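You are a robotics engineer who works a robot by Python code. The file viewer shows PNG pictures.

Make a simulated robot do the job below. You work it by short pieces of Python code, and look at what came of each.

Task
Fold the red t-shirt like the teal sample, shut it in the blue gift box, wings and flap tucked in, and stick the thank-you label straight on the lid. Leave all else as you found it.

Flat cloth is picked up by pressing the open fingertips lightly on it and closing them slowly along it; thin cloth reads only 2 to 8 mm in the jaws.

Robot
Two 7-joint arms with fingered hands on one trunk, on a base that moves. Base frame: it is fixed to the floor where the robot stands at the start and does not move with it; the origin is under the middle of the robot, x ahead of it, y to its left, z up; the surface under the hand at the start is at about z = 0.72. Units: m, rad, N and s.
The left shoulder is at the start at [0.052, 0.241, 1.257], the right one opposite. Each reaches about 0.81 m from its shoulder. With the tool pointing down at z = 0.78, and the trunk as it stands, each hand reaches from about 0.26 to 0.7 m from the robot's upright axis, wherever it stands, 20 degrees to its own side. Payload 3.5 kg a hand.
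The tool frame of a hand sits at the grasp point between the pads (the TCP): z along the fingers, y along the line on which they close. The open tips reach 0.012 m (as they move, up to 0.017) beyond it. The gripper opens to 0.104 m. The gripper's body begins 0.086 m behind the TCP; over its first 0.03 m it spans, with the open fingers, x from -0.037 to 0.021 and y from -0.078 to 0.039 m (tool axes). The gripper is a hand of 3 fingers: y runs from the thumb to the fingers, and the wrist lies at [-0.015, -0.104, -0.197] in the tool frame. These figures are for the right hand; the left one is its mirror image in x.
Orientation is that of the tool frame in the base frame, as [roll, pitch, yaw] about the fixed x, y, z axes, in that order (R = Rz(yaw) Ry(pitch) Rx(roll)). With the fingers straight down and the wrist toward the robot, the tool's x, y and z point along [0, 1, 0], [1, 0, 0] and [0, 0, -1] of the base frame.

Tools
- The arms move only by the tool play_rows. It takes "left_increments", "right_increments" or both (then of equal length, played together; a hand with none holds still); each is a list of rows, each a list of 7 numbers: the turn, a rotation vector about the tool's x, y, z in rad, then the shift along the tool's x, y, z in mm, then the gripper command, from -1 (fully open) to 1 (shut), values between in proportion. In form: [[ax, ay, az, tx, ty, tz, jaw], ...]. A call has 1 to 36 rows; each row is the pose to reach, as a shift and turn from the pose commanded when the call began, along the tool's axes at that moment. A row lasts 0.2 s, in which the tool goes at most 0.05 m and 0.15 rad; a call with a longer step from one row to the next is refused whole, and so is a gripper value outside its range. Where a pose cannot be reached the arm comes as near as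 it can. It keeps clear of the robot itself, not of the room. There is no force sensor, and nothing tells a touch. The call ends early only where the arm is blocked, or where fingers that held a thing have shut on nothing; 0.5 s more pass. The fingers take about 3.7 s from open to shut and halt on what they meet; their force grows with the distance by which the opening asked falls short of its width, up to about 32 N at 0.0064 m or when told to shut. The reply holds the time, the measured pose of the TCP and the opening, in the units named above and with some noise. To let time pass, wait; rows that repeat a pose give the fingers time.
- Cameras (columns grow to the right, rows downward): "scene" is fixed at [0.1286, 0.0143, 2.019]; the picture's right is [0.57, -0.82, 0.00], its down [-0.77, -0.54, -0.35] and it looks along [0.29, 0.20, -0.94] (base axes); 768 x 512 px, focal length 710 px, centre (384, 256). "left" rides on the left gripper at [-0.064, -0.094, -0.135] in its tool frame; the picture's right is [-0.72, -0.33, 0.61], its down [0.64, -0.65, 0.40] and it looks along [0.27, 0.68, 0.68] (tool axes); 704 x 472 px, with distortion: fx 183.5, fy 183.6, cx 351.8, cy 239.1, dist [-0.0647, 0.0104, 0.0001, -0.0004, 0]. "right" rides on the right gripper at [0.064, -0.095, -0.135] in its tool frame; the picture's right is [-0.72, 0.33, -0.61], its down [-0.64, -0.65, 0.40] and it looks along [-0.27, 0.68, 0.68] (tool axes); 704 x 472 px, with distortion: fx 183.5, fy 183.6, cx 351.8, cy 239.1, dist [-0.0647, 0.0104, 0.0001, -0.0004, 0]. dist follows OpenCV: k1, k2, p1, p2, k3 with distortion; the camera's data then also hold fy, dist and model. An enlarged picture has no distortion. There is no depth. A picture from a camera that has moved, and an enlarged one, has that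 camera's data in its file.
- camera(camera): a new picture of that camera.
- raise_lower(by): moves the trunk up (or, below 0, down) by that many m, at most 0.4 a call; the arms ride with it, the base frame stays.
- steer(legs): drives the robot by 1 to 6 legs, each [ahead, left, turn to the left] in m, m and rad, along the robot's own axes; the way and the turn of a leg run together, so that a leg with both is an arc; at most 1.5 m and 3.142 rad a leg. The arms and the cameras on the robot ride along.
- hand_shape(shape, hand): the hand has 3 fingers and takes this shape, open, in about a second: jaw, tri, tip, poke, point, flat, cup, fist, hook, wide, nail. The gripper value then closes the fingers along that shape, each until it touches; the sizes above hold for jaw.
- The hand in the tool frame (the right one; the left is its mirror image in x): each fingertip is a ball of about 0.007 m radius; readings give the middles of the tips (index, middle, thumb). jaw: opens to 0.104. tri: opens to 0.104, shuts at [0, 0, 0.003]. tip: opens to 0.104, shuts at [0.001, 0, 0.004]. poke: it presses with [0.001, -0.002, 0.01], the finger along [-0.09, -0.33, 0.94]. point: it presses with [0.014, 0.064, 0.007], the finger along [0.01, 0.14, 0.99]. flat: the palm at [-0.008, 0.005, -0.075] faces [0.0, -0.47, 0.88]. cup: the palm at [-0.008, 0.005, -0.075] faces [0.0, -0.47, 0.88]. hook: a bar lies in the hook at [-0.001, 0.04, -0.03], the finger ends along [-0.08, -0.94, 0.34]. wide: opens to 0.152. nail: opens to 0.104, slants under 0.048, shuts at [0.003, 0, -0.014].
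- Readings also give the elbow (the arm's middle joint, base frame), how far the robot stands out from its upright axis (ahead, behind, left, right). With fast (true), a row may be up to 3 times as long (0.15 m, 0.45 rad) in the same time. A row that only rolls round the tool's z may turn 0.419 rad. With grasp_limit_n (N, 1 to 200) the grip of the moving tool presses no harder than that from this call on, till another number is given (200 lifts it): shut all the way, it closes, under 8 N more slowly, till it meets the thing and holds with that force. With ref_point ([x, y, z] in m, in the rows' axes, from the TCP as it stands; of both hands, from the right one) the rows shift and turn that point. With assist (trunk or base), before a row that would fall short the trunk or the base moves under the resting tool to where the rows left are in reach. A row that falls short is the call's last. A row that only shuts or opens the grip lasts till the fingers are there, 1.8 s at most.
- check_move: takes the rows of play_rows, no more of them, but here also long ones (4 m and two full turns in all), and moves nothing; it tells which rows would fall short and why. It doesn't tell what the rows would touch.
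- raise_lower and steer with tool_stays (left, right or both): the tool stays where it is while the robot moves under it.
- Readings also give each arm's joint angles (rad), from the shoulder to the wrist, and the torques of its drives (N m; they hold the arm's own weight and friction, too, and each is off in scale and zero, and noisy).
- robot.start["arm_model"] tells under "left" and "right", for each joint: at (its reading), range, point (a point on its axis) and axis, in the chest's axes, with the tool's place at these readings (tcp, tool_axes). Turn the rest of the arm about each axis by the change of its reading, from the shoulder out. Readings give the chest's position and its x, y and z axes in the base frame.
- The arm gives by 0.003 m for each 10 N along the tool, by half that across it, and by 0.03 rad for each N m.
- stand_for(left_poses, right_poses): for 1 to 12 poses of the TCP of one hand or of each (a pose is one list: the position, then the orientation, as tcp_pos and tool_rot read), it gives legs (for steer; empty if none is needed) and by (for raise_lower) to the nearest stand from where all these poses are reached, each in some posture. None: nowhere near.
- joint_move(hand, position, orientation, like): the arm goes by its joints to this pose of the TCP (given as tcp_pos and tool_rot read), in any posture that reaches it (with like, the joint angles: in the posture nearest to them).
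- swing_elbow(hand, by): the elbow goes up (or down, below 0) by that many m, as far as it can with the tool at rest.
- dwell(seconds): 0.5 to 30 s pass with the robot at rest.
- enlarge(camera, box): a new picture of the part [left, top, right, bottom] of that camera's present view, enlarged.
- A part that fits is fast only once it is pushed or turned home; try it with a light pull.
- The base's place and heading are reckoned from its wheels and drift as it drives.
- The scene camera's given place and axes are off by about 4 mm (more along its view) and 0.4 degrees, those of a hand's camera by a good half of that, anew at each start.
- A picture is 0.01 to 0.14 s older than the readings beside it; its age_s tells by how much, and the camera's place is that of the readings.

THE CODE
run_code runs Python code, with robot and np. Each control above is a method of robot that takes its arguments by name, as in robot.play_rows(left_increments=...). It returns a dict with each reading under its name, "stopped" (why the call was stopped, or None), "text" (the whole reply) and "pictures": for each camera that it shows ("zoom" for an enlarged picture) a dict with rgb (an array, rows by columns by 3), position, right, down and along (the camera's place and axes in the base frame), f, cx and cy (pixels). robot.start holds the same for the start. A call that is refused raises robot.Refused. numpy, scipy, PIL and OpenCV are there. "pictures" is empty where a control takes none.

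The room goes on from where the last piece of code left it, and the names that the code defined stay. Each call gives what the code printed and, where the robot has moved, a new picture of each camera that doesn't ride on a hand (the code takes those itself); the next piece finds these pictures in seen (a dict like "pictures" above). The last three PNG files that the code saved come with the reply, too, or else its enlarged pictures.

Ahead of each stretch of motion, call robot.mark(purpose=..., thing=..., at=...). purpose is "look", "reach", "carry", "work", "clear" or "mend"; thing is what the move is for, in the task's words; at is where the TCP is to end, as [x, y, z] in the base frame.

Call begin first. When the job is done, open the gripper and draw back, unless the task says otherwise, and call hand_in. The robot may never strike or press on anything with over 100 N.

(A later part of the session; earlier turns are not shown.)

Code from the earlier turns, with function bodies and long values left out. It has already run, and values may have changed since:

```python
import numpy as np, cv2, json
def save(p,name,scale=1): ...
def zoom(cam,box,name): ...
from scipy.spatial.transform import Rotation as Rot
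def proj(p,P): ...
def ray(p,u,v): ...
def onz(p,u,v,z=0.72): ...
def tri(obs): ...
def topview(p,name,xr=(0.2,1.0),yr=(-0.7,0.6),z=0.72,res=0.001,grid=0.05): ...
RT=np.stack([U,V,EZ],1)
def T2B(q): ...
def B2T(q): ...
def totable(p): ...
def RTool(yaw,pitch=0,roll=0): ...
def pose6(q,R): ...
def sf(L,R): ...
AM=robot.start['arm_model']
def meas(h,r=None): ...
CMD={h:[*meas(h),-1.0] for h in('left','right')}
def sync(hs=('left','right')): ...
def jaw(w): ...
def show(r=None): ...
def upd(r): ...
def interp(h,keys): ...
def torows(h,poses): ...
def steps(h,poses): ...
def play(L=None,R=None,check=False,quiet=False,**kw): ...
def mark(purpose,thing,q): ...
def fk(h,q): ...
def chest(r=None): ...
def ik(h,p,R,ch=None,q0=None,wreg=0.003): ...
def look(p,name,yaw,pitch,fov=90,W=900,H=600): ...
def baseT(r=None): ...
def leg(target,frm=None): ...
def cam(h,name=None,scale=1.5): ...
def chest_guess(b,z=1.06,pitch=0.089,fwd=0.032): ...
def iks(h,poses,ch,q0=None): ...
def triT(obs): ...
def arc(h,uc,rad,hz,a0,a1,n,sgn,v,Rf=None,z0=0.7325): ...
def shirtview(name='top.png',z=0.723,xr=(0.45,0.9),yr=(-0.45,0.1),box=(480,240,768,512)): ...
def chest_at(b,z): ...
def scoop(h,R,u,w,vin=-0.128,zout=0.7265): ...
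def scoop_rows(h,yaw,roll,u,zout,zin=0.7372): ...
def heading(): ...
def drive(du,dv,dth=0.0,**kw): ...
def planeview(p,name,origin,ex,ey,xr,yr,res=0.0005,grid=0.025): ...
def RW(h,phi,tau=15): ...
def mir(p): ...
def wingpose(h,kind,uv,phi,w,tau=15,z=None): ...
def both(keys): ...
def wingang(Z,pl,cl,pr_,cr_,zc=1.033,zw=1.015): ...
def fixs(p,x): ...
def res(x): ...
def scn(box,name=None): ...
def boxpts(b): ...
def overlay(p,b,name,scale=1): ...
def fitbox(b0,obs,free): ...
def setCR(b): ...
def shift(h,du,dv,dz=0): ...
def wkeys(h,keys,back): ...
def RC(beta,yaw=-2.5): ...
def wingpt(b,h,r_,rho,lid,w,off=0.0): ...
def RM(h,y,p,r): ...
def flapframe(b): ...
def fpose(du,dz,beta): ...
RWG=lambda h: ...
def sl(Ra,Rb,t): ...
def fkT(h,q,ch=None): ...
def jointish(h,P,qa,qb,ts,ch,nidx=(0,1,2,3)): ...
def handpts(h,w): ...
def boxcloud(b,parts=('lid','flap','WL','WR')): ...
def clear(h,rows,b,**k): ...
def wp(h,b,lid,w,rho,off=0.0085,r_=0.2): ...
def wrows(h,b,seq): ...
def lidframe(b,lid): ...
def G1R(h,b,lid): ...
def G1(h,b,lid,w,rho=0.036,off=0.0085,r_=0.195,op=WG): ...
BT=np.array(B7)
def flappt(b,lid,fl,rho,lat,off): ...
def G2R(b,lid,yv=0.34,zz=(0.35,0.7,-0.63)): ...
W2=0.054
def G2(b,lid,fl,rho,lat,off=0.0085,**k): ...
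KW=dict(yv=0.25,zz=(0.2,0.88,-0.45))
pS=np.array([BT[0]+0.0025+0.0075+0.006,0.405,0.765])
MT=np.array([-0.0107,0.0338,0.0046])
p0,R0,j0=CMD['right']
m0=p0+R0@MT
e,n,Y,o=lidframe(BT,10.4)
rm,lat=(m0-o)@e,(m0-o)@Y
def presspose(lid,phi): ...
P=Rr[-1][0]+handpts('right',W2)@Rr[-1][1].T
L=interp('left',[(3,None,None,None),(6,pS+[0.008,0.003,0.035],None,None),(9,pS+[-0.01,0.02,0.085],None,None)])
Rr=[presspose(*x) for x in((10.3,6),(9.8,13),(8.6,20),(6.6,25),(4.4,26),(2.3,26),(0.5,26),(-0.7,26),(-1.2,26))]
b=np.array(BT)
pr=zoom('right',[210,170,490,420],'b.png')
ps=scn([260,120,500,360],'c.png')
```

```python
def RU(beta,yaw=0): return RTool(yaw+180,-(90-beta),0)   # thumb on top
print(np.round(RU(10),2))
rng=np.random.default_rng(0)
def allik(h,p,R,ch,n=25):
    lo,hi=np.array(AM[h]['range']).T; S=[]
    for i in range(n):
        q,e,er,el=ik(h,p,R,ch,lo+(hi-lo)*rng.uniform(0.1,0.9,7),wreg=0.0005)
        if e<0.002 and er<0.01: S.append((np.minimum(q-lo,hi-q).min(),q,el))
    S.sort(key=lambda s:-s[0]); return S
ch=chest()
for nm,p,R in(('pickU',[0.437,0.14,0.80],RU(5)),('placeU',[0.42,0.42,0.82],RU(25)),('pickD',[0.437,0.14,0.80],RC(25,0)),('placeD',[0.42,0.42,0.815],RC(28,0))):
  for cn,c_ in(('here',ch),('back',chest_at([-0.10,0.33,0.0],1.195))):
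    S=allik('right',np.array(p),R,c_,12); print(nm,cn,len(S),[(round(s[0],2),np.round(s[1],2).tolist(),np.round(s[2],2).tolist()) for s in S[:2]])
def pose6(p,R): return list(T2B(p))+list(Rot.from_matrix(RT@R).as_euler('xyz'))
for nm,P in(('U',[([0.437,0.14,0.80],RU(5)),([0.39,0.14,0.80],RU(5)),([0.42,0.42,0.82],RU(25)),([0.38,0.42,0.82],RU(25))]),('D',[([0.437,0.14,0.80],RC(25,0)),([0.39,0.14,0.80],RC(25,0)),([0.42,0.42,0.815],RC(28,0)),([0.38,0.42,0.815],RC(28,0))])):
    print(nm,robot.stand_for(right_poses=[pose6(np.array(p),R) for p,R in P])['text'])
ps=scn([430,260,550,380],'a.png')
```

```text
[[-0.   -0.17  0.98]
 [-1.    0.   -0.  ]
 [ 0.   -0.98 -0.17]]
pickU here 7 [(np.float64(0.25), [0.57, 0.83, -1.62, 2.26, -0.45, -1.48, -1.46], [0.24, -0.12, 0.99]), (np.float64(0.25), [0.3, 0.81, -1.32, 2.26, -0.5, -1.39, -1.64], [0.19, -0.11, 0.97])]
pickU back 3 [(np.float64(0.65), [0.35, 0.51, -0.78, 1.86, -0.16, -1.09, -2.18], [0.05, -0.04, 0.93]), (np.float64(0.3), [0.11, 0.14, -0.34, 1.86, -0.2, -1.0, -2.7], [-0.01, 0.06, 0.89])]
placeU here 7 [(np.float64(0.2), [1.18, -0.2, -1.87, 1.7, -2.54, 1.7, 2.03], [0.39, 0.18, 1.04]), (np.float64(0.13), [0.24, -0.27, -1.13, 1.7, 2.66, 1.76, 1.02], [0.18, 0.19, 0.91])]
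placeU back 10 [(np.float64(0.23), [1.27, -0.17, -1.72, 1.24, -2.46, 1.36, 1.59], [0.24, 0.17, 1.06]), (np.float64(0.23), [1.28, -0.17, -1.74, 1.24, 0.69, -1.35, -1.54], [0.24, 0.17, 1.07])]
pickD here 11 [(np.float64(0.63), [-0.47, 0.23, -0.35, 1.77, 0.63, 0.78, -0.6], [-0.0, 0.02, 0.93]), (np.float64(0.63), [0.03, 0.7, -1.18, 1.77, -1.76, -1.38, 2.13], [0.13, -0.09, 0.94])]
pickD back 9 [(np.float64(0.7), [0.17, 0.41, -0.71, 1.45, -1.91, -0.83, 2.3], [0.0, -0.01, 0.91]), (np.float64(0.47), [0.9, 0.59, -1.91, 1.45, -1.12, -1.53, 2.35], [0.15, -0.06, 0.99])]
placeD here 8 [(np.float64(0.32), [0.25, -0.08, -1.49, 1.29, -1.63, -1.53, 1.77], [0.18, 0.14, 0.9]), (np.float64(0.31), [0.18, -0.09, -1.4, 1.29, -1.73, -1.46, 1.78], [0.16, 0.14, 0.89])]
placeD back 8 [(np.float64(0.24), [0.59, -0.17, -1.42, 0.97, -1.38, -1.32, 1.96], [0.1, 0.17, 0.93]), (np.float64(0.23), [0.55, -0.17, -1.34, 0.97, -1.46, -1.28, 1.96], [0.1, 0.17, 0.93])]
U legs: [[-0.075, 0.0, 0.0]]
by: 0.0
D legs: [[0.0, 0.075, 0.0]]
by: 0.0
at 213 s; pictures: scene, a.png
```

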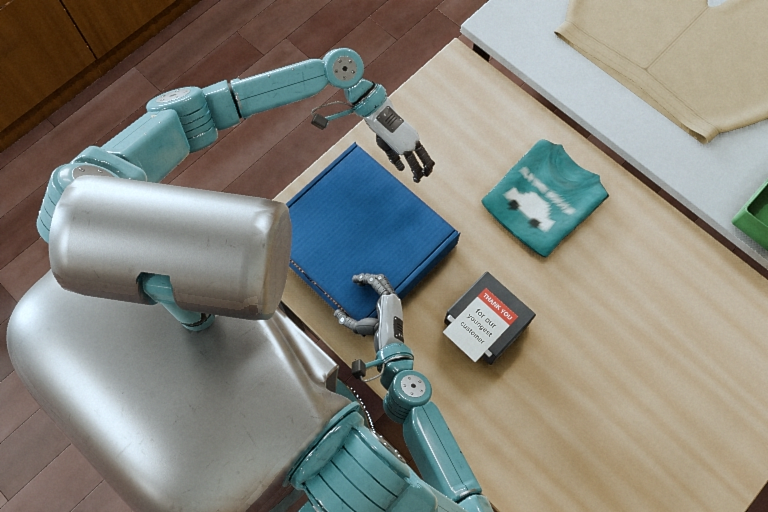

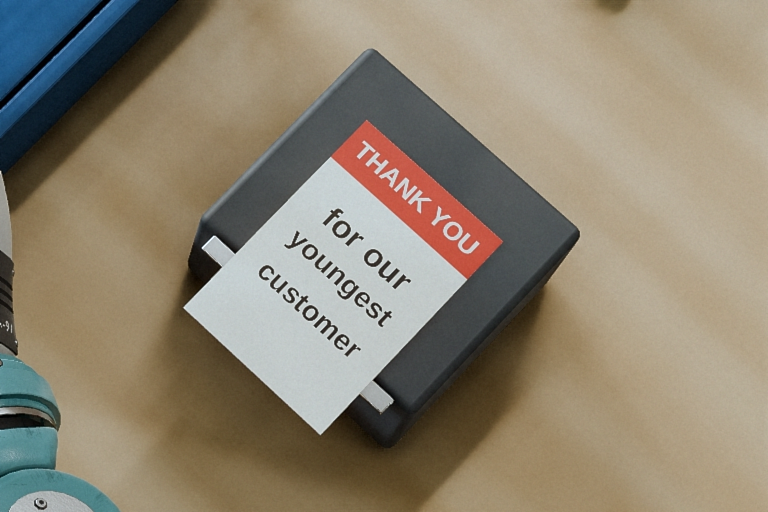

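```python
cs=[(366,120),(503,240),(320,435),(183,307)]
for z in(0.796,0.80):
    print(z,[np.round(B2T(onz(ps,u,v,z)),4).tolist() for u,v in cs])
print('bar',[np.round(B2T(onz(ps,u,v,0.797)),4).tolist() for u,v in((202,248),(381,413),(213,235),(394,400))])
RP=RC(22,0); p0,R0,j0=CMD['right']
X=[(p0+[0,0,0.04],R0,j0),(np.array([0.36,0.24,0.85]),sl(R0,RP,0.5),j0),(np.array([0.385,0.14,0.815]),RP,jaw(0.03)),(np.array([0.44,0.14,0.80]),RP,jaw(0.03))]
c=play(None,X,check=True)
iks('right',[x[:2] for x in X],chest())
cb=chest_at([-0.065,0.40,0],1.195)
iks('right',[x[:2] for x in X]+[(np.array([0.42,0.42,0.83]),RC(28,0)),(np.array([0.37,0.42,0.82]),RC(28,0))],cb)
```

```text
0.796 [[0.5417, 0.1762, 0.796], [0.5422, 0.1003, 0.796], [0.4269, 0.1001, 0.796], [0.4273, 0.1765, 0.796]]
0.8 [[0.5403, 0.1758, 0.8], [0.5408, 0.1001, 0.8], [0.4259, 0.0998, 0.8], [0.4263, 0.1761, 0.8]]
bar [[0.4512, 0.1879, 0.797], [0.4509, 0.0882, 0.797], [0.4586, 0.1884, 0.797], [0.4587, 0.088, 0.797]]
right max step [0.109 0.794] rows 4
right hand would fall short: row 2, 3 (row 2: the arm would meet the robot's body; short by 0.037 m and 0.279 rad; another posture of the arm reaches the last pose; with assist the robot looks for a place from which the rows are in reach)
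right fingertips at the last pose, as now bent (base frame): [[0.474, 0.071, 0.828], [0.471, 0.054, 0.829], [0.446, 0.069, 0.765]]
r [0.356 0.34  0.837] q [ 0.43  0.85 -1.34  2.15  2.51  0.28 -0.85] e 0.000 0.000 elbow [ 0.22 -0.12  0.98]
r [0.36 0.24 0.85] q [ 0.08  0.95 -1.35  2.33  1.79  0.98 -0.99] e 0.000 0.000 elbow [ 0.14 -0.14  0.99]
r [0.385 0.14  0.815] q [-0.    0.74 -1.32  1.82  1.3   1.55 -1.04] e 0.000 0.000 elbow [ 0.12 -0.1   0.95]
r [0.44 0.14 0.8 ] q [ 0.1   0.7  -1.27  1.71  1.38  1.46 -0.98] e 0.000 0.000 elbow [ 0.15 -0.09  0.94]
r [0.356 0.34  0.837] q [ 0.66  0.88 -1.22  1.8   2.5  -0.15 -0.59] e 0.000 0.000 elbow [ 0.12 -0.06  1.01]
r [0.36 0.24 0.85] q [ 0.34  1.09 -1.14  2.13  2.    0.65 -0.73] e 0.000 0.000 elbow [ 0.05 -0.1   1.03]
r [0.385 0.14  0.815] q [ 0.22  0.84 -1.16  1.68  1.48  1.29 -0.8 ] e 0.000 0.000 elbow [ 0.04 -0.05  0.97]
r [0.44 0.14 0.8 ] q [ 0.34  0.74 -1.15  1.48  1.49  1.2  -0.72] e 0.000 0.000 elbow [ 0.07 -0.02  0.96]
r [0.42 0.42 0.83] q [ 0.37  0.1  -1.22  1.43  1.59  1.21 -1.35] e 0.000 0.000 elbow [0.08 0.16 0.9 ]
r [0.37 0.42 0.82] q [ 0.28  0.12 -1.28  1.48  1.52  1.28 -1.35] e 0.000 0.000 elbow [0.06 0.15 0.89]
at 213 s; pictures: scene
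```

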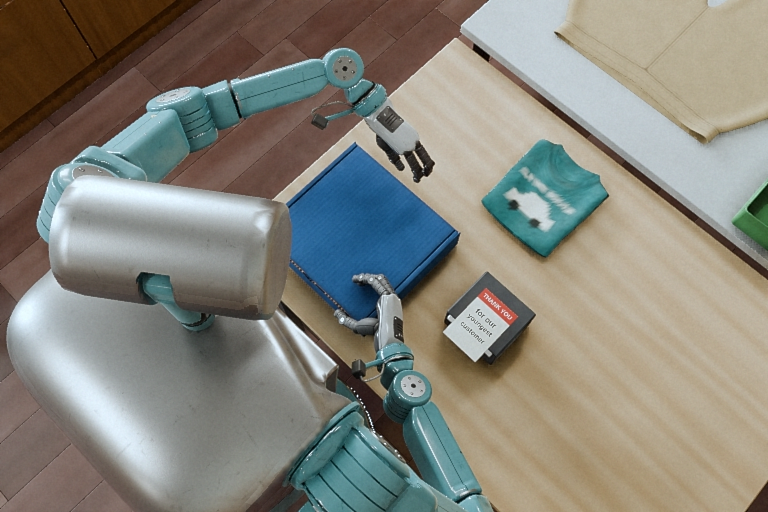

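```python
Rr=interp('right',[(4,p0+[0.004,-0.012,0.042],None,None)])
mark('clear','lid of the blue gift box',Rr[-1][0]); r=play(None,Rr,quiet=True)
mark('reach','thank-you label',[0.385,0.138,0.81])
r=drive(-0.13,0.08,-heading(),tool_stays='right'); print(r['stopped']); sync(); show(); print(heading())
pr=zoom('right',[210,170,490,420],'a.png'); save(pr,'a.png',1.5); ps=scn([240,120,500,360],'b.png'); save(ps,'b.png',1.5)
```

```text
None
t 217.6 stopped None base [0.0, 0.4065, -0.165] chestT [-0.0164  0.4021  1.1946] ax [0.9776, -0.16, -0.1369]
left pos [0.4667 0.4882 0.8471] err mm [0. 0. 0.] rot err [0. 0. 0.] w 0.029 elbow [0.214 0.765 1.013]
    q [0.935, 0.489, -0.843, 1.227, 1.775, -1.127, -1.244] tau [12.16, 1.11, 4.33, 3.01, 0.66, 0.22, 0.1] tips [[-0.006, 0.0226, 0.0034], [0.0104, 0.0227, 0.0042], [0.0006, -0.0215, 0.0031]]
right pos [0.3584 0.3272 0.8382] err mm [0. 0. 0.] rot err [0. 0. 0.] w 0.0531 elbow [ 0.116 -0.061  1.02 ]
    q [0.677, 0.913, -1.232, 1.787, 2.634, -0.18, -0.698] tau [7.2, 4.1, 4.38, 2.78, 0.1, -0.13, -0.08] tips [[0.0064, 0.0328, 0.0045], [-0.0108, 0.0343, 0.0044], [0.0005, -0.0349, 0.0028]]
-0.001657523586952909
at 218 s; pictures: scene, a.png, b.png
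```

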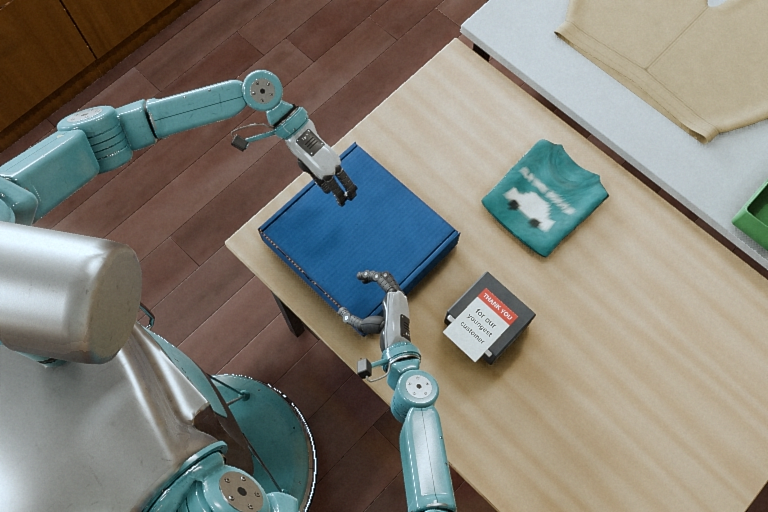

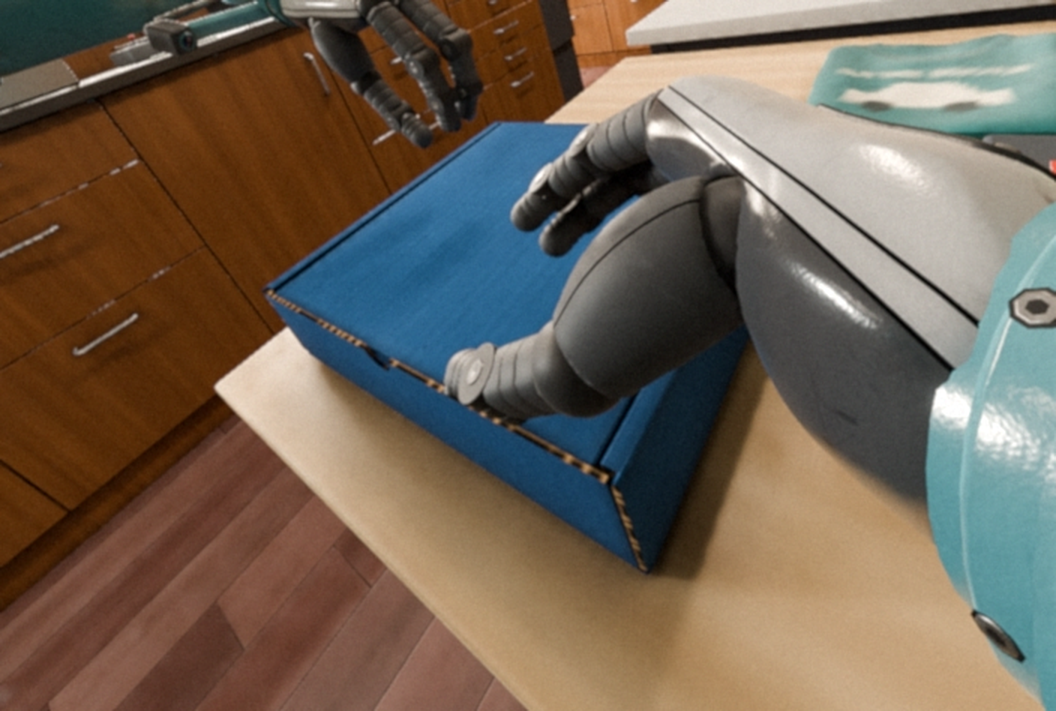

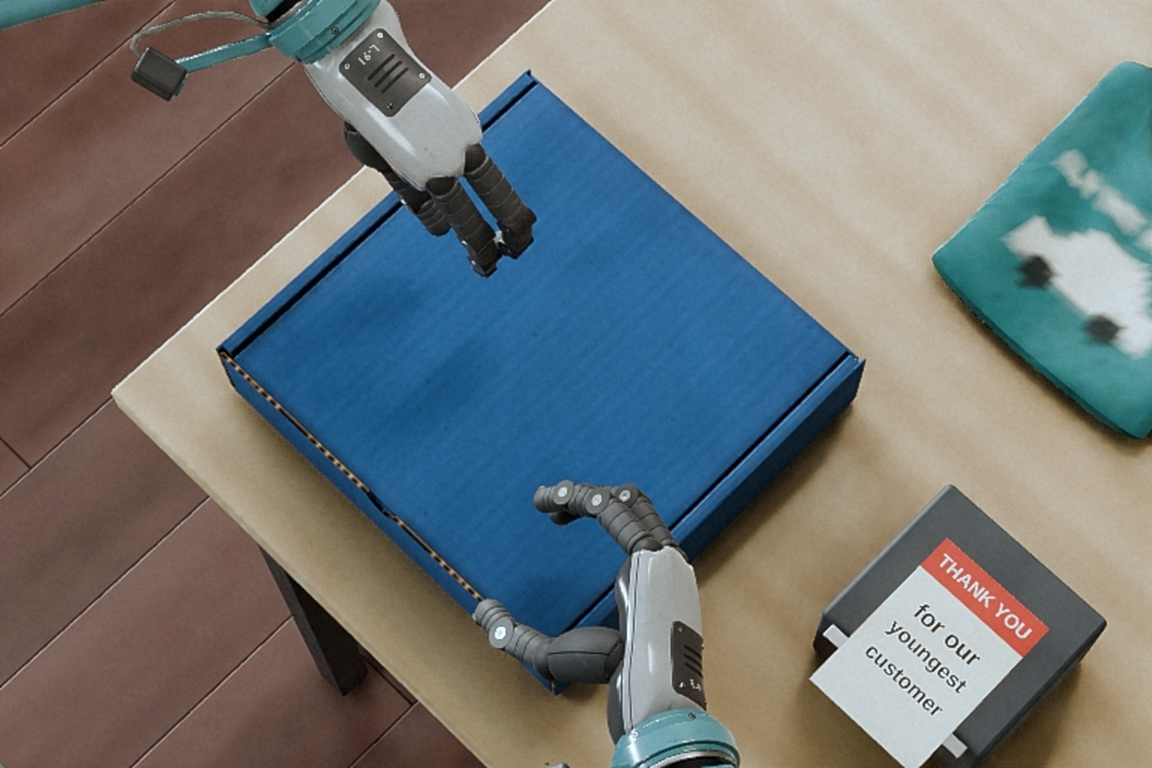

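```python
p0,R0,j0=CMD['right']; RP=RC(22,0)
Rr=interp('right',[(5,[0.365,0.24,0.845],sl(R0,RP,0.42),jaw(0.04)),(10,[0.378,0.15,0.822],sl(R0,RP,0.9),jaw(0.028)),(13,[0.402,0.1395,0.806],RP,None)])
c=play(None,Rr,check=True)
if 'every row is in reach' in c['text']:
    r=play(None,Rr)
    pr=zoom('right',[250,210,430,330],'a.png'); save(pr,'a.png',1.5); ps=scn([400,270,550,420],'b.png'); pl=cam('left','c.png')
```

```text
right max step [0.022 0.153] rows 13
every row is in reach
right fingertips at the last pose, as now bent (base frame): [[0.436, 0.077, 0.835], [0.433, 0.06, 0.836], [0.409, 0.075, 0.772]]
Traceback (most recent call last):
  File "code124", line 5, in <module>
    r=play(None,Rr)
  File "code10", line 52, in play
    elif not kw.get('fast'): assert s[0]<=0.05 and s[1]<=0.15,(h,s)
                                    ^^^^^^^^^^^^^^^^^^^^^^^^^
AssertionError: ('right', (np.float64(0.02243777447407524), 0.15254342490953943))
at 218 s; pictures: scene
```

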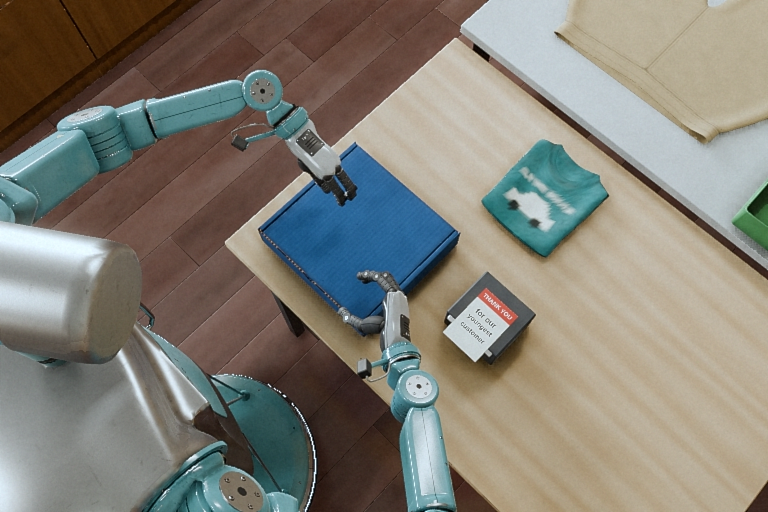

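```python
Rr=interp('right',[(5,[0.365,0.245,0.845],sl(R0,RP,0.40),jaw(0.04)),(11,[0.378,0.15,0.822],sl(R0,RP,0.9),jaw(0.028)),(14,[0.402,0.1395,0.806],RP,None)])
r=play(None,Rr)
pr=zoom('right',[250,210,430,330],'a.png'); save(pr,'a.png',1.5); ps=scn([400,270,550,420],'b.png'); pl=cam('left','c.png')
```

```text
t 220.7 stopped None base [-0.0001, 0.4066, -0.165] chestT [-0.0167  0.4019  1.195 ] ax [0.9776, -0.16, -0.1364]
left pos [0.4667 0.4882 0.8473] err mm [0.  0.  0.2] rot err [-0.     0.001 -0.001] w 0.029 elbow [0.215 0.764 1.013]
    q [0.934, 0.489, -0.843, 1.225, 1.775, -1.127, -1.246] tau [11.83, 1.27, 4.22, 3.06, 0.71, 0.23, 0.05] tips [[-0.006, 0.0226, 0.0034], [0.0104, 0.0227, 0.0042], [0.0006, -0.0215, 0.0031]]
right pos [0.4024 0.1395 0.8056] err mm [ 0.4  0.  -0.4] rot err [-0.004  0.002  0.   ] w 0.0286 elbow [-0.001 -0.013  0.945]
    q [0.042, 0.684, -0.792, 1.583, 1.255, 1.042, -0.7] tau [2.34, 4.42, 2.35, 3.55, -0.36, 0.67, -0.09] tips [[0.0062, 0.0205, 0.0041], [-0.0115, 0.0209, 0.0042], [-0.001, -0.0217, 0.0026]]
at 221 s; pictures: scene, a.png, b.png, c.png
```

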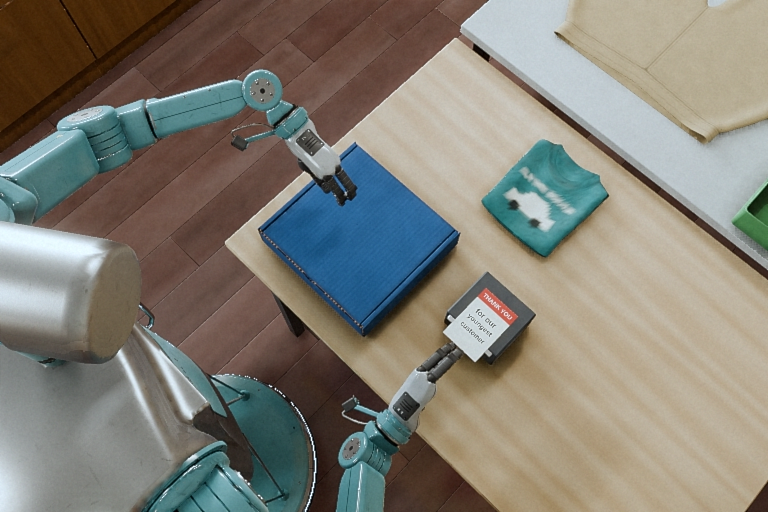

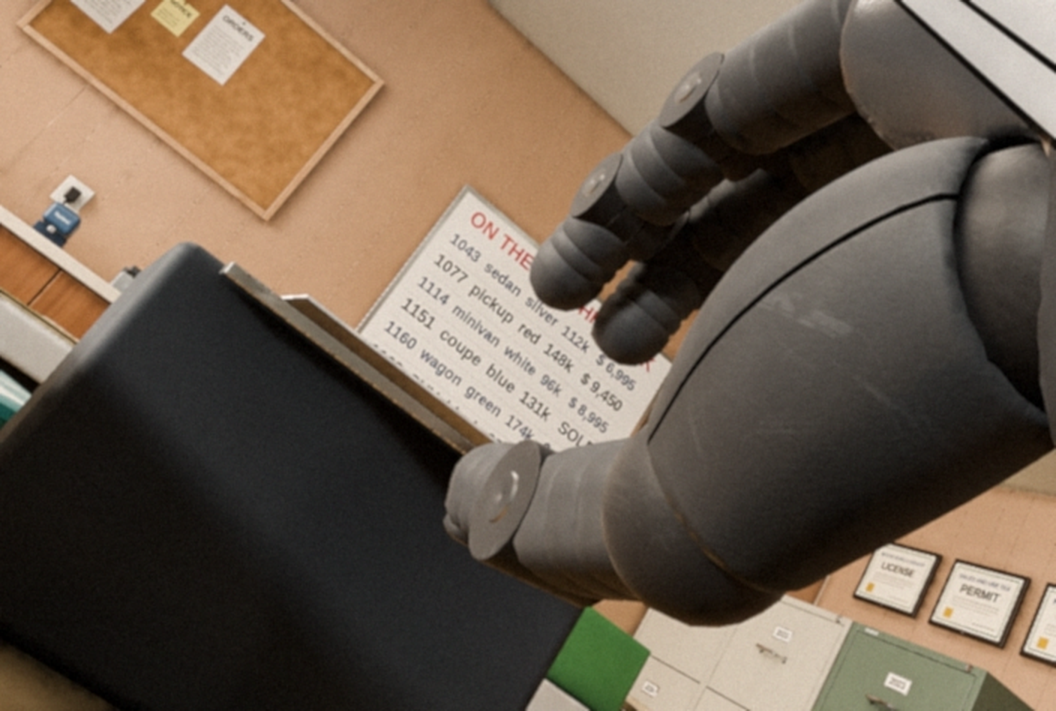

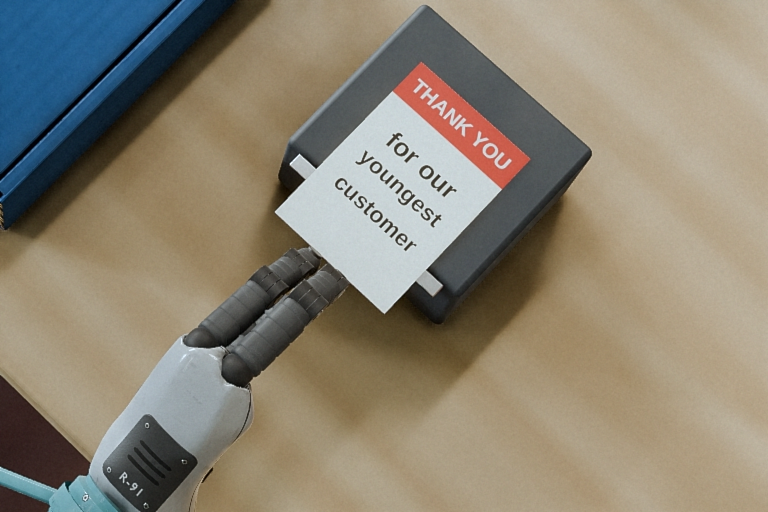

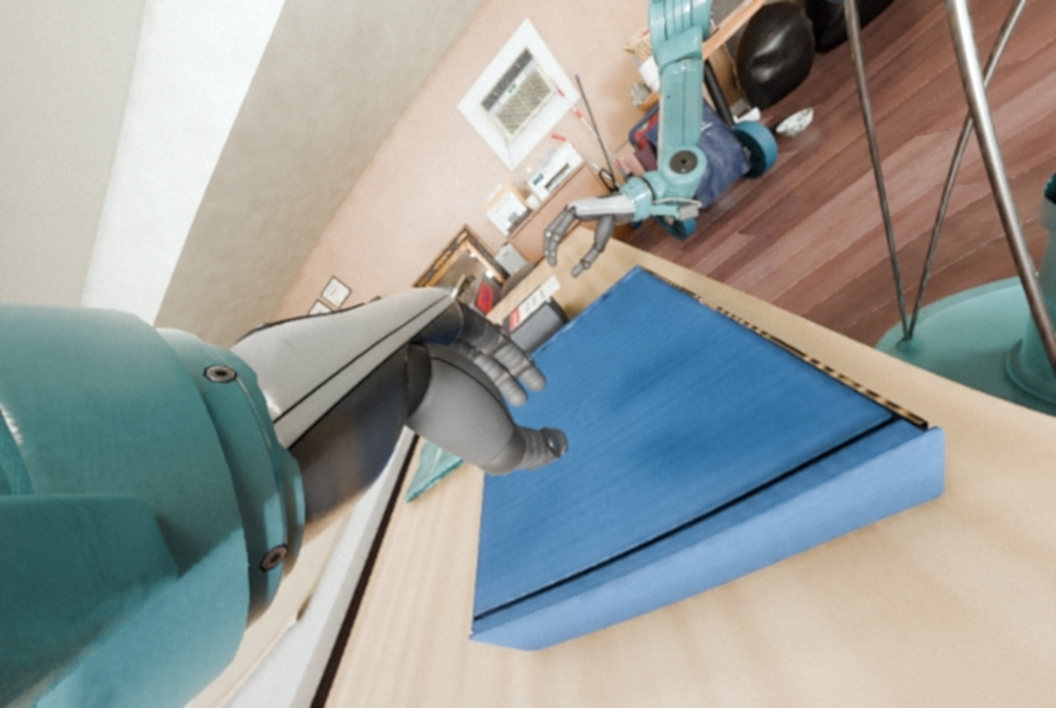

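```python
pl=zoom('left',[325,130,425,230],'a.png'); save(pl,'a.png',2)
print(triT([(pr,305/1.5,296/1.5),(ps,275,211)]))
print('bar',triT([(pr,233/1.5,263/1.5),(ps,290,164)]))
pm,Rm=meas('right')[:2]
for nm,t in(('index',[0.0062,0.0205,0.0041]),('middle',[-0.0115,0.0209,0.0042]),('thumb',[-0.001,-0.0217,0.0026])):
    q=pm+Rm@t; print(nm,np.round(q,4),np.round(proj(ps,T2B(q))[0],1),np.round(proj(pl,T2B(q))[0]*2,1),np.round(proj(pr,T2B(q))[0]*1.5,1))
for z in(0.795,0.80): print(z,np.round(proj(pl,np.array([T2B([0.4265,0.176,z]),T2B([0.4265,0.1,z]),T2B([0.541,0.176,z])]))*2,1).tolist())
```

```text
(array([0.4284, 0.1772, 0.7934]), [[1.1, 1.2], [-0.5, -0.5]])
bar (array([0.4524, 0.1887, 0.7935]), [[0.9, 1.0], [-0.5, -0.5]])
index [0.4138 0.1457 0.8231] [305.7 258.2] [644.3 453.8] [565.8 269.1]
middle [0.414  0.128  0.8234] [332.2 281.9] [634.6 440.1] [635.6 326.3]
thumb [0.3967 0.1385 0.7845] [286.8 308.5] [774.3 506.4] [510.4 490.9]
0.795 [[691.2, 590.4], [652.4, 519.4], [388.9, 863.7]]
0.8 [[679.3, 577.1], [641.9, 507.5], [376.6, 852.5]]
at 221 s; pictures: a.png
```

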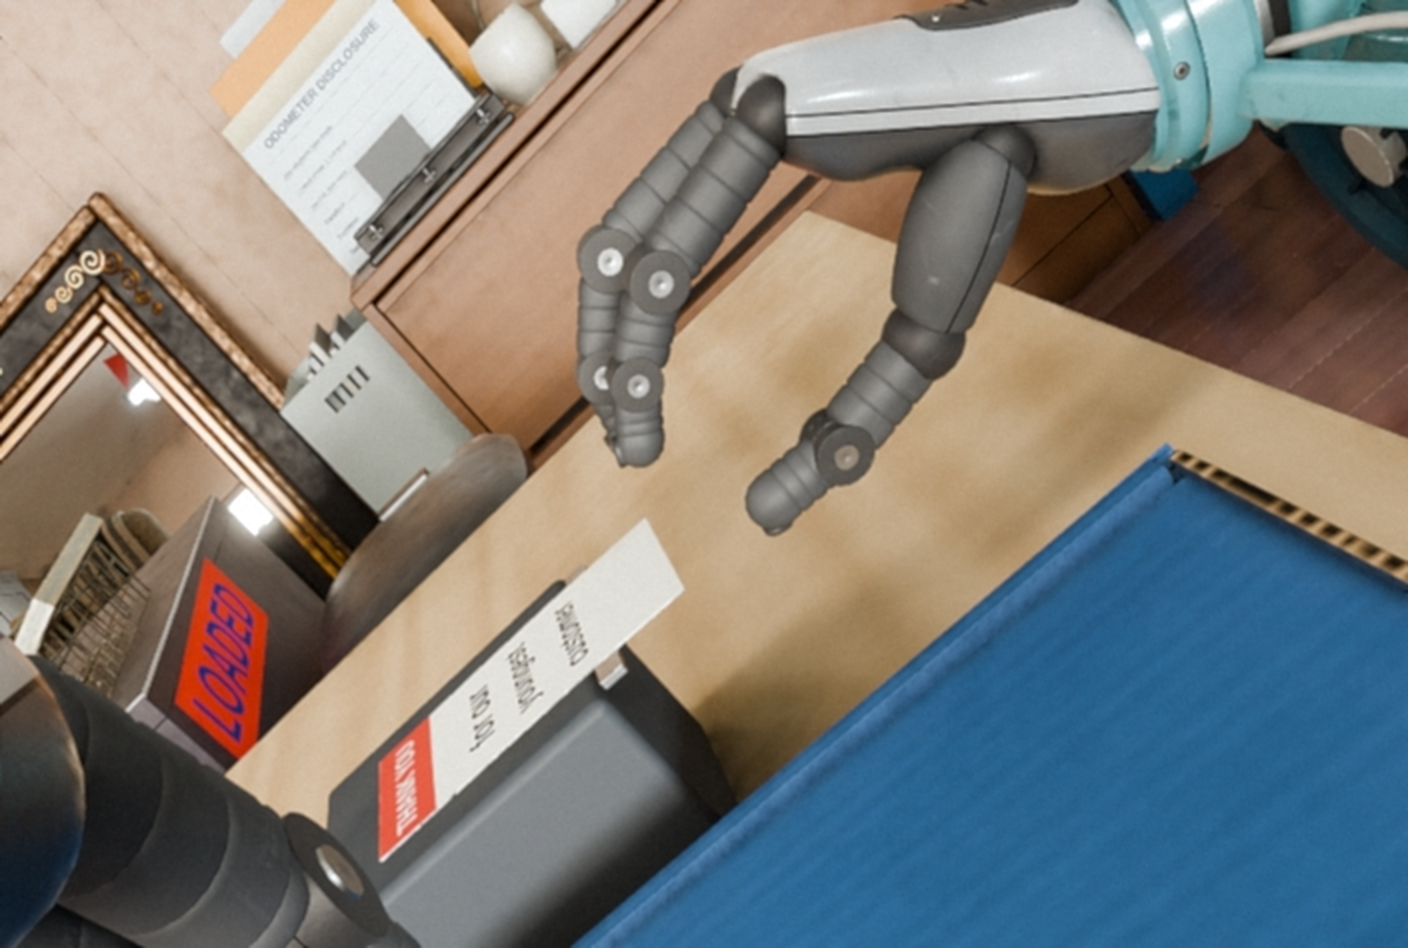

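```python
pk=np.array([0.4378,0.140,0.7962])
Rr=interp('right',[(2,[0.417,0.14,0.798],None,None),(4,pk,None,jaw(0.024)),(5,None,None,jaw(0.016))])+[(pk,RP,1.0)]*2
mark('reach','thank-you label',pk); r=play(None,Rr,grasp_limit_n=10)
pl=zoom('left',[325,130,425,230],'a.png'); save(pl,'a.png',2); ps=scn([400,270,550,420],'b.png'); pr=zoom('right',[250,210,430,330],'c.png')
```

```text
t 223.8 stopped None base [-0.0001, 0.4066, -0.165] chestT [-0.0169  0.402   1.1951] ax [0.9777, -0.1599, -0.1362]
left pos [0.4664 0.4883 0.8474] err mm [-0.2  0.1  0.3] rot err [-0.     0.001 -0.001] w 0.029 elbow [0.215 0.764 1.013]
    q [0.934, 0.489, -0.843, 1.223, 1.775, -1.127, -1.246] tau [11.89, 1.13, 4.16, 3.2, 0.64, 0.27, 0.09] tips [[-0.006, 0.0226, 0.0034], [0.0104, 0.0227, 0.0042], [0.0006, -0.0215, 0.0031]]
right pos [0.438  0.1398 0.7971] err mm [ 0.2 -0.2  0.9] rot err [-0.004  0.003  0.001] w 0.0018 elbow [0.024 0.002 0.936]
    q [0.141, 0.623, -0.796, 1.454, 1.237, 0.997, -0.644] tau [2.55, 3.48, 1.77, 1.79, -0.16, 0.33, -0.04] tips [[0.0064, 0.006, 0.003], [-0.0118, 0.0062, 0.0036], [-0.0002, -0.0066, 0.0023]]
at 224 s; pictures: scene, a.png, b.png, c.png
```

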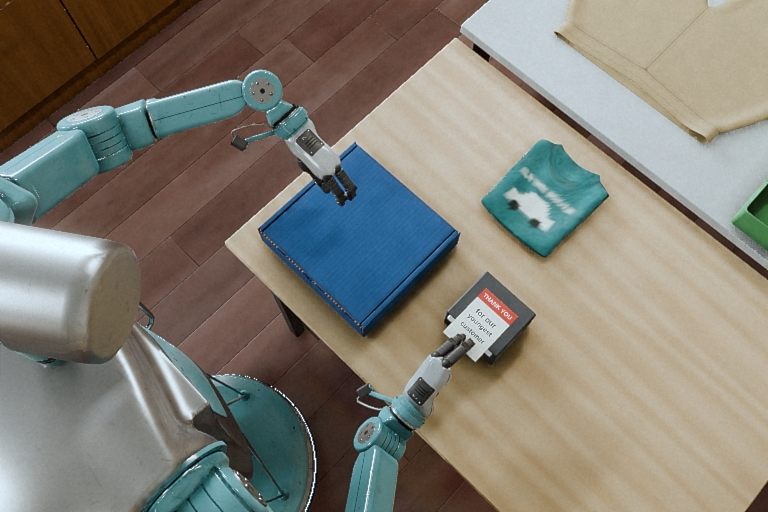

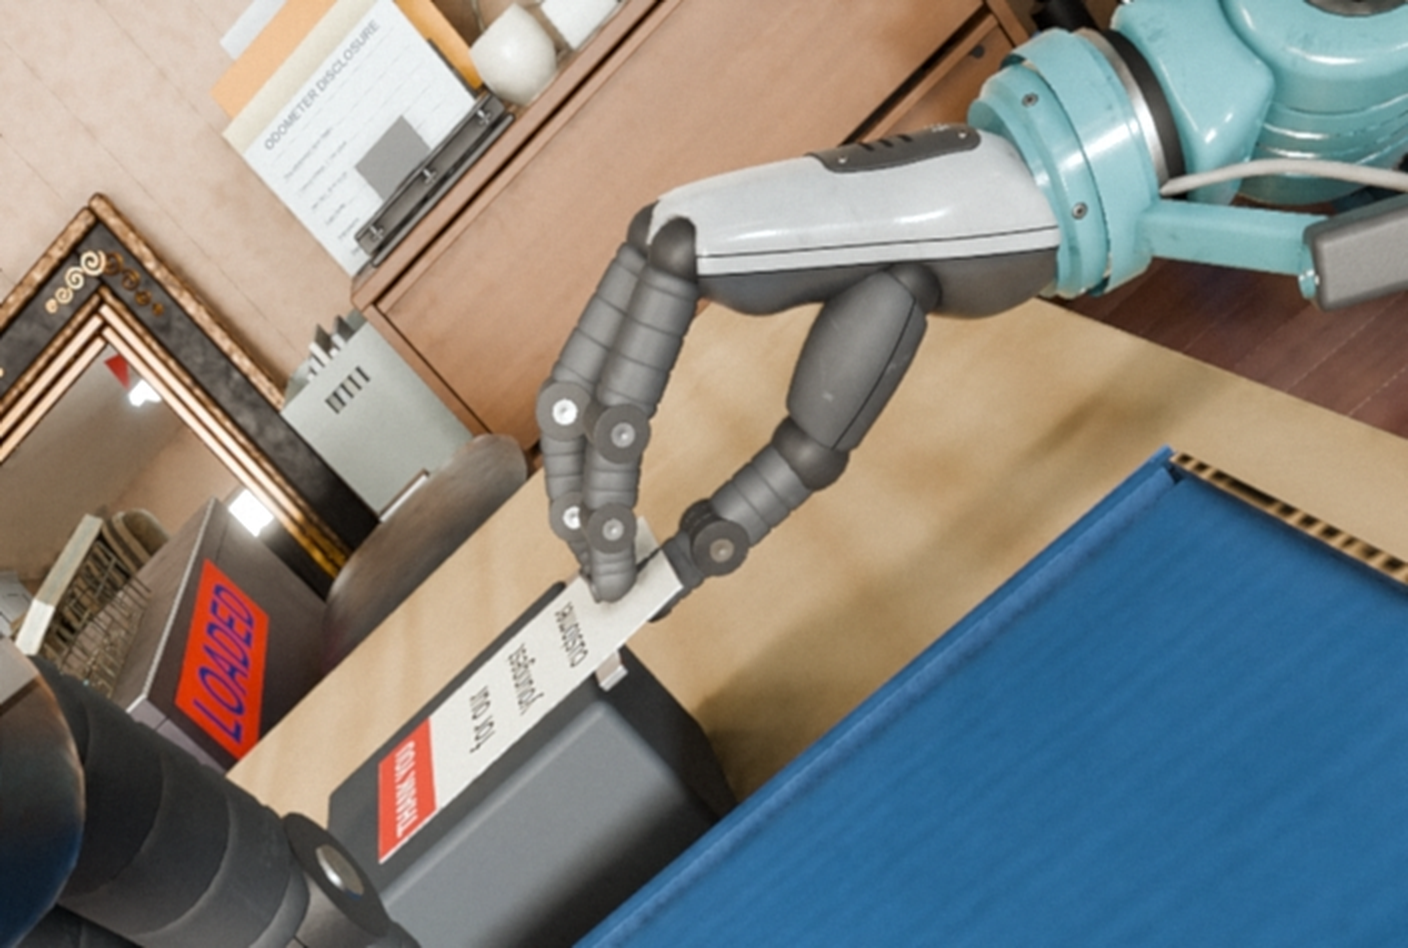

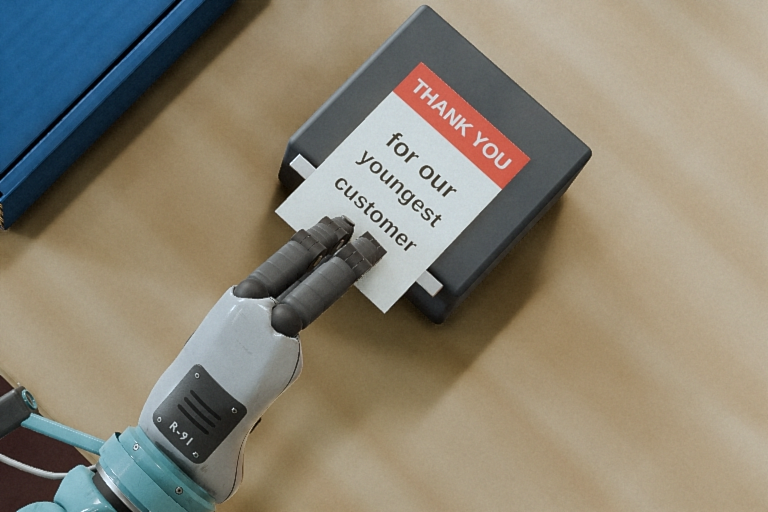

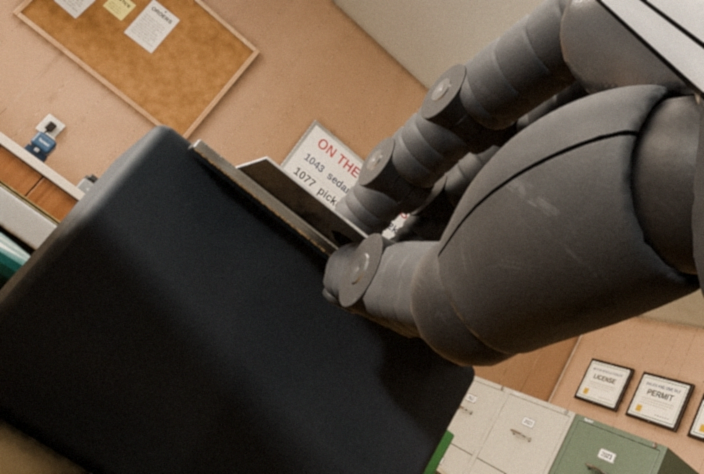

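```python
Rr=interp('right',[(4,pk+[0.0,0,0.018],None,None)])
mark('work','peel the thank-you label off the dispenser',Rr[-1][0]); r=play(None,Rr)
pl=zoom('left',[325,130,425,230],'a.png'); save(pl,'a.png',2); ps=scn([400,270,550,420],'b.png'); pr=zoom('right',[250,190,430,330],'c.png')
```

```text
t 224.9 stopped None base [-0.0001, 0.4066, -0.165] chestT [-0.0169  0.4019  1.195 ] ax [0.9777, -0.16, -0.1363]
left pos [0.4665 0.4882 0.8473] err mm [-0.2 -0.   0.2] rot err [-0.     0.001 -0.001] w 0.029 elbow [0.215 0.764 1.013]
    q [0.934, 0.489, -0.843, 1.223, 1.775, -1.129, -1.246] tau [11.92, 1.43, 4.16, 3.16, 0.67, 0.24, 0.09] tips [[-0.006, 0.0226, 0.0034], [0.0104, 0.0227, 0.0042], [0.0006, -0.0215, 0.0031]]
right pos [0.4373 0.1392 0.8137] err mm [-0.5 -0.8 -0.5] rot err [0.002 0.002 0.001] w 0.0011 elbow [ 0.017 -0.006  0.94 ]
    q [0.115, 0.653, -0.763, 1.545, 1.276, 0.962, -0.702] tau [3.19, 4.39, 2.75, 3.47, -0.42, 0.68, -0.05] tips [[0.0046, 0.0056, 0.0033], [-0.0104, 0.0048, 0.0042], [0.0012, -0.0062, 0.0018]]
at 225 s; pictures: scene, a.png, b.png, c.png
```

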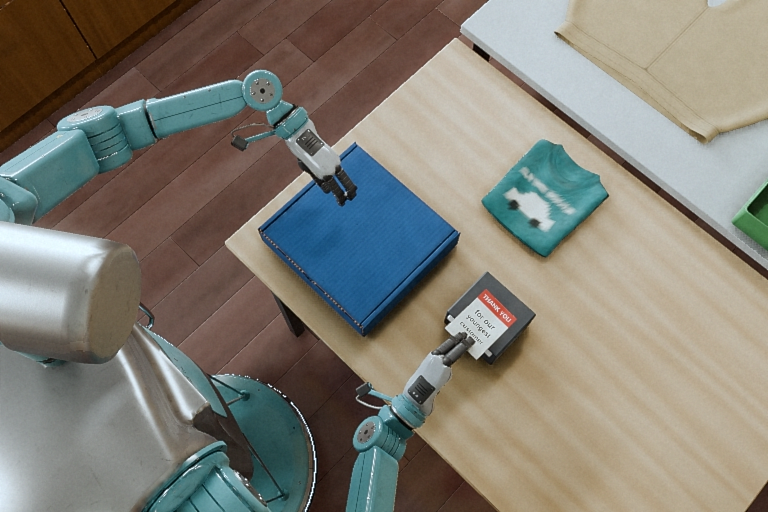

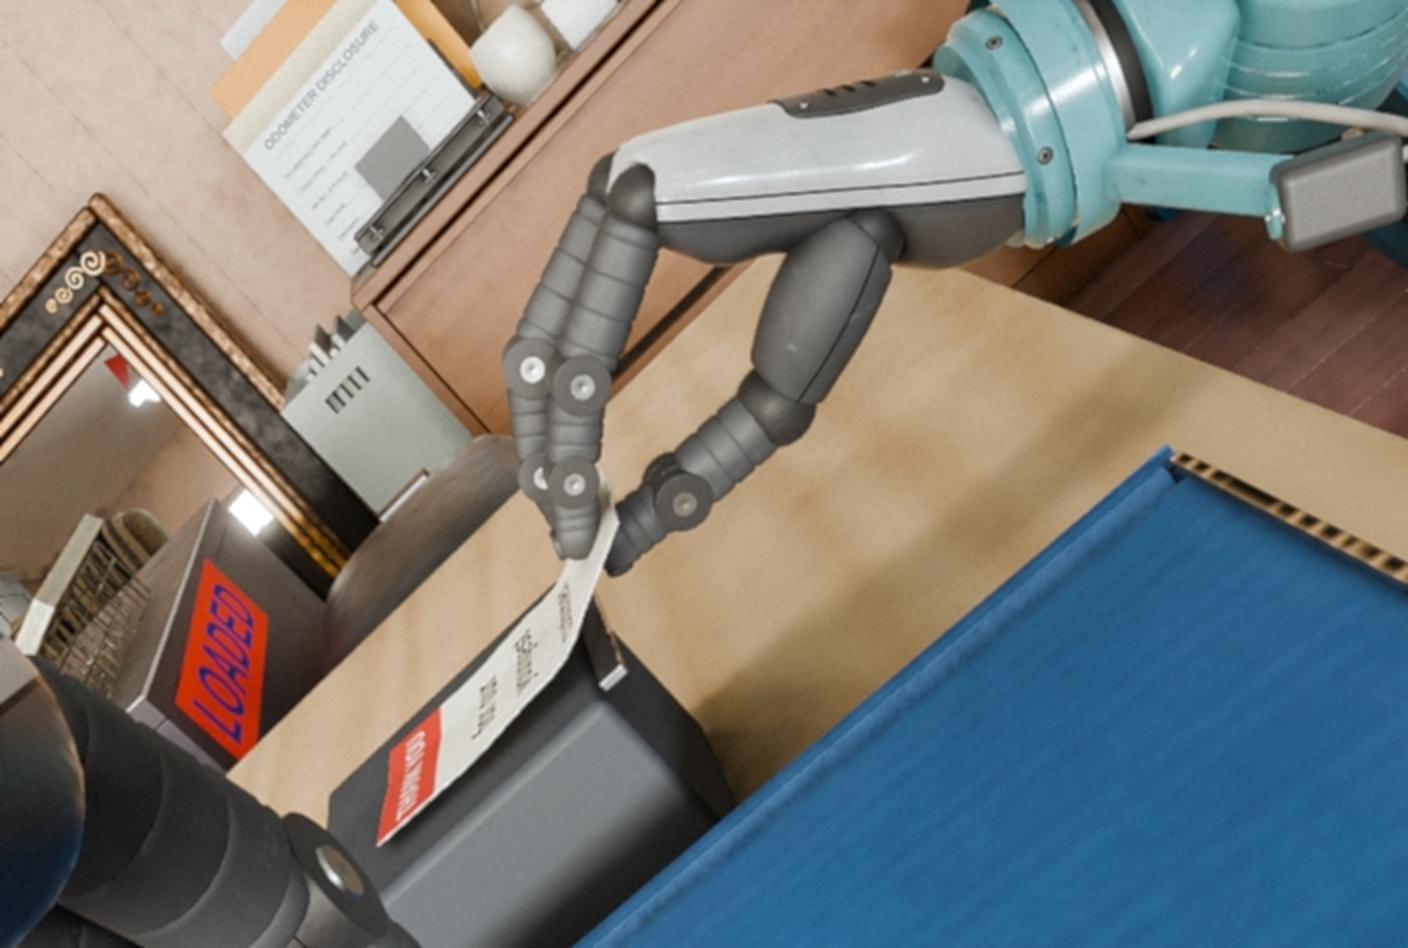

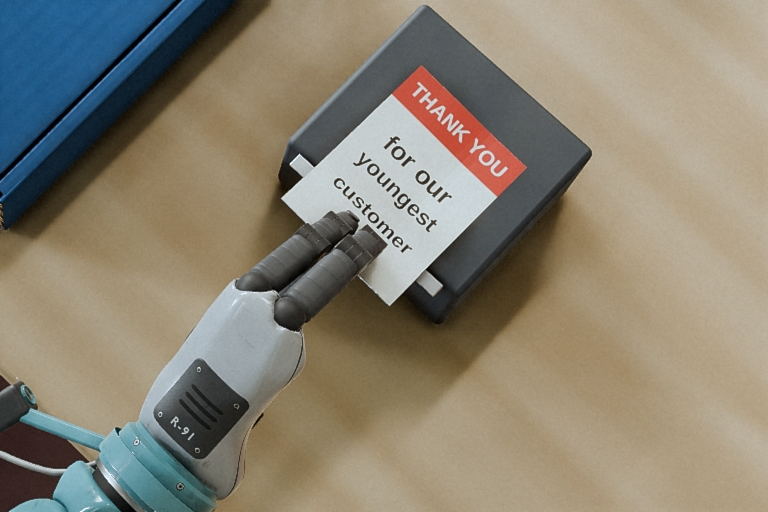

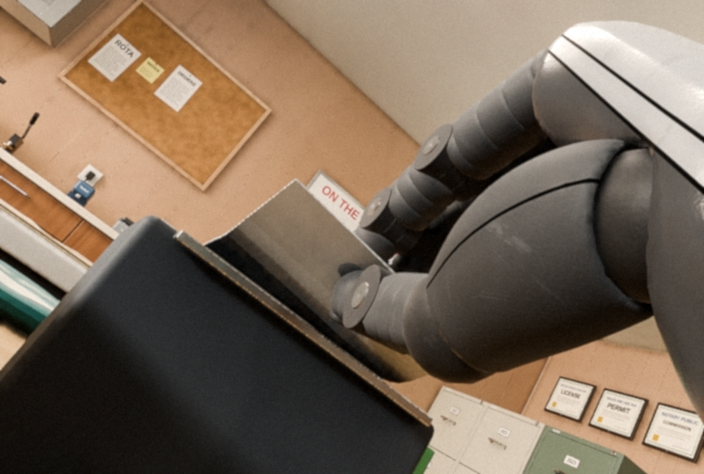

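```python
Rr=interp('right',[(3,pk+[0.002,0.002,0.055],None,None),(6,pk+[-0.002,0.02,0.095],None,None)])
L=interp('left',[(6,[0.515,0.515,0.85],None,jaw(0.004))])
mark('carry','thank-you label',[0.42,0.425,0.82]); r=play(L,Rr)
pl=cam('left','a.png'); pr=cam('right','c.png'); ps=scn([240,130,540,380],'b.png'); b=np.array(BT); b[3]=0; b[6]=90; save(ps,'b.png',2)
```

```text
t 226.6 stopped None base [-0.0001, 0.4066, -0.165] chestT [-0.0167  0.4018  1.1946] ax [0.9776, -0.16, -0.1366]
left pos [0.5154 0.5146 0.8506] err mm [ 0.4 -0.4  0.6] rot err [-0.002  0.001  0.001] w 0.0066 elbow [0.248 0.733 1.038]
    q [1.077, 0.374, -0.808, 0.838, 1.817, -1.265, -1.45] tau [13.08, 1.35, 3.25, 3.46, 0.62, 0.17, 0.13] tips [[-0.0058, 0.0071, 0.0032], [0.0107, 0.009, 0.0031], [-0.0001, -0.0083, 0.0014]]
right pos [0.4353 0.1603 0.8909] err mm [-0.5  0.3 -0.3] rot err [0.001 0.002 0.002] w 0.001 elbow [ 0.005 -0.023  0.951]
    q [0.052, 0.712, -0.667, 1.892, 1.499, 0.859, -1.028] tau [4.05, 3.82, 2.52, 3.68, -0.6, 0.61, 0.03] tips [[0.0063, 0.0045, 0.003], [-0.0104, 0.0048, 0.0042], [0.0012, -0.0062, 0.0018]]
at 227 s; pictures: scene, a.png, c.png, b.png
```

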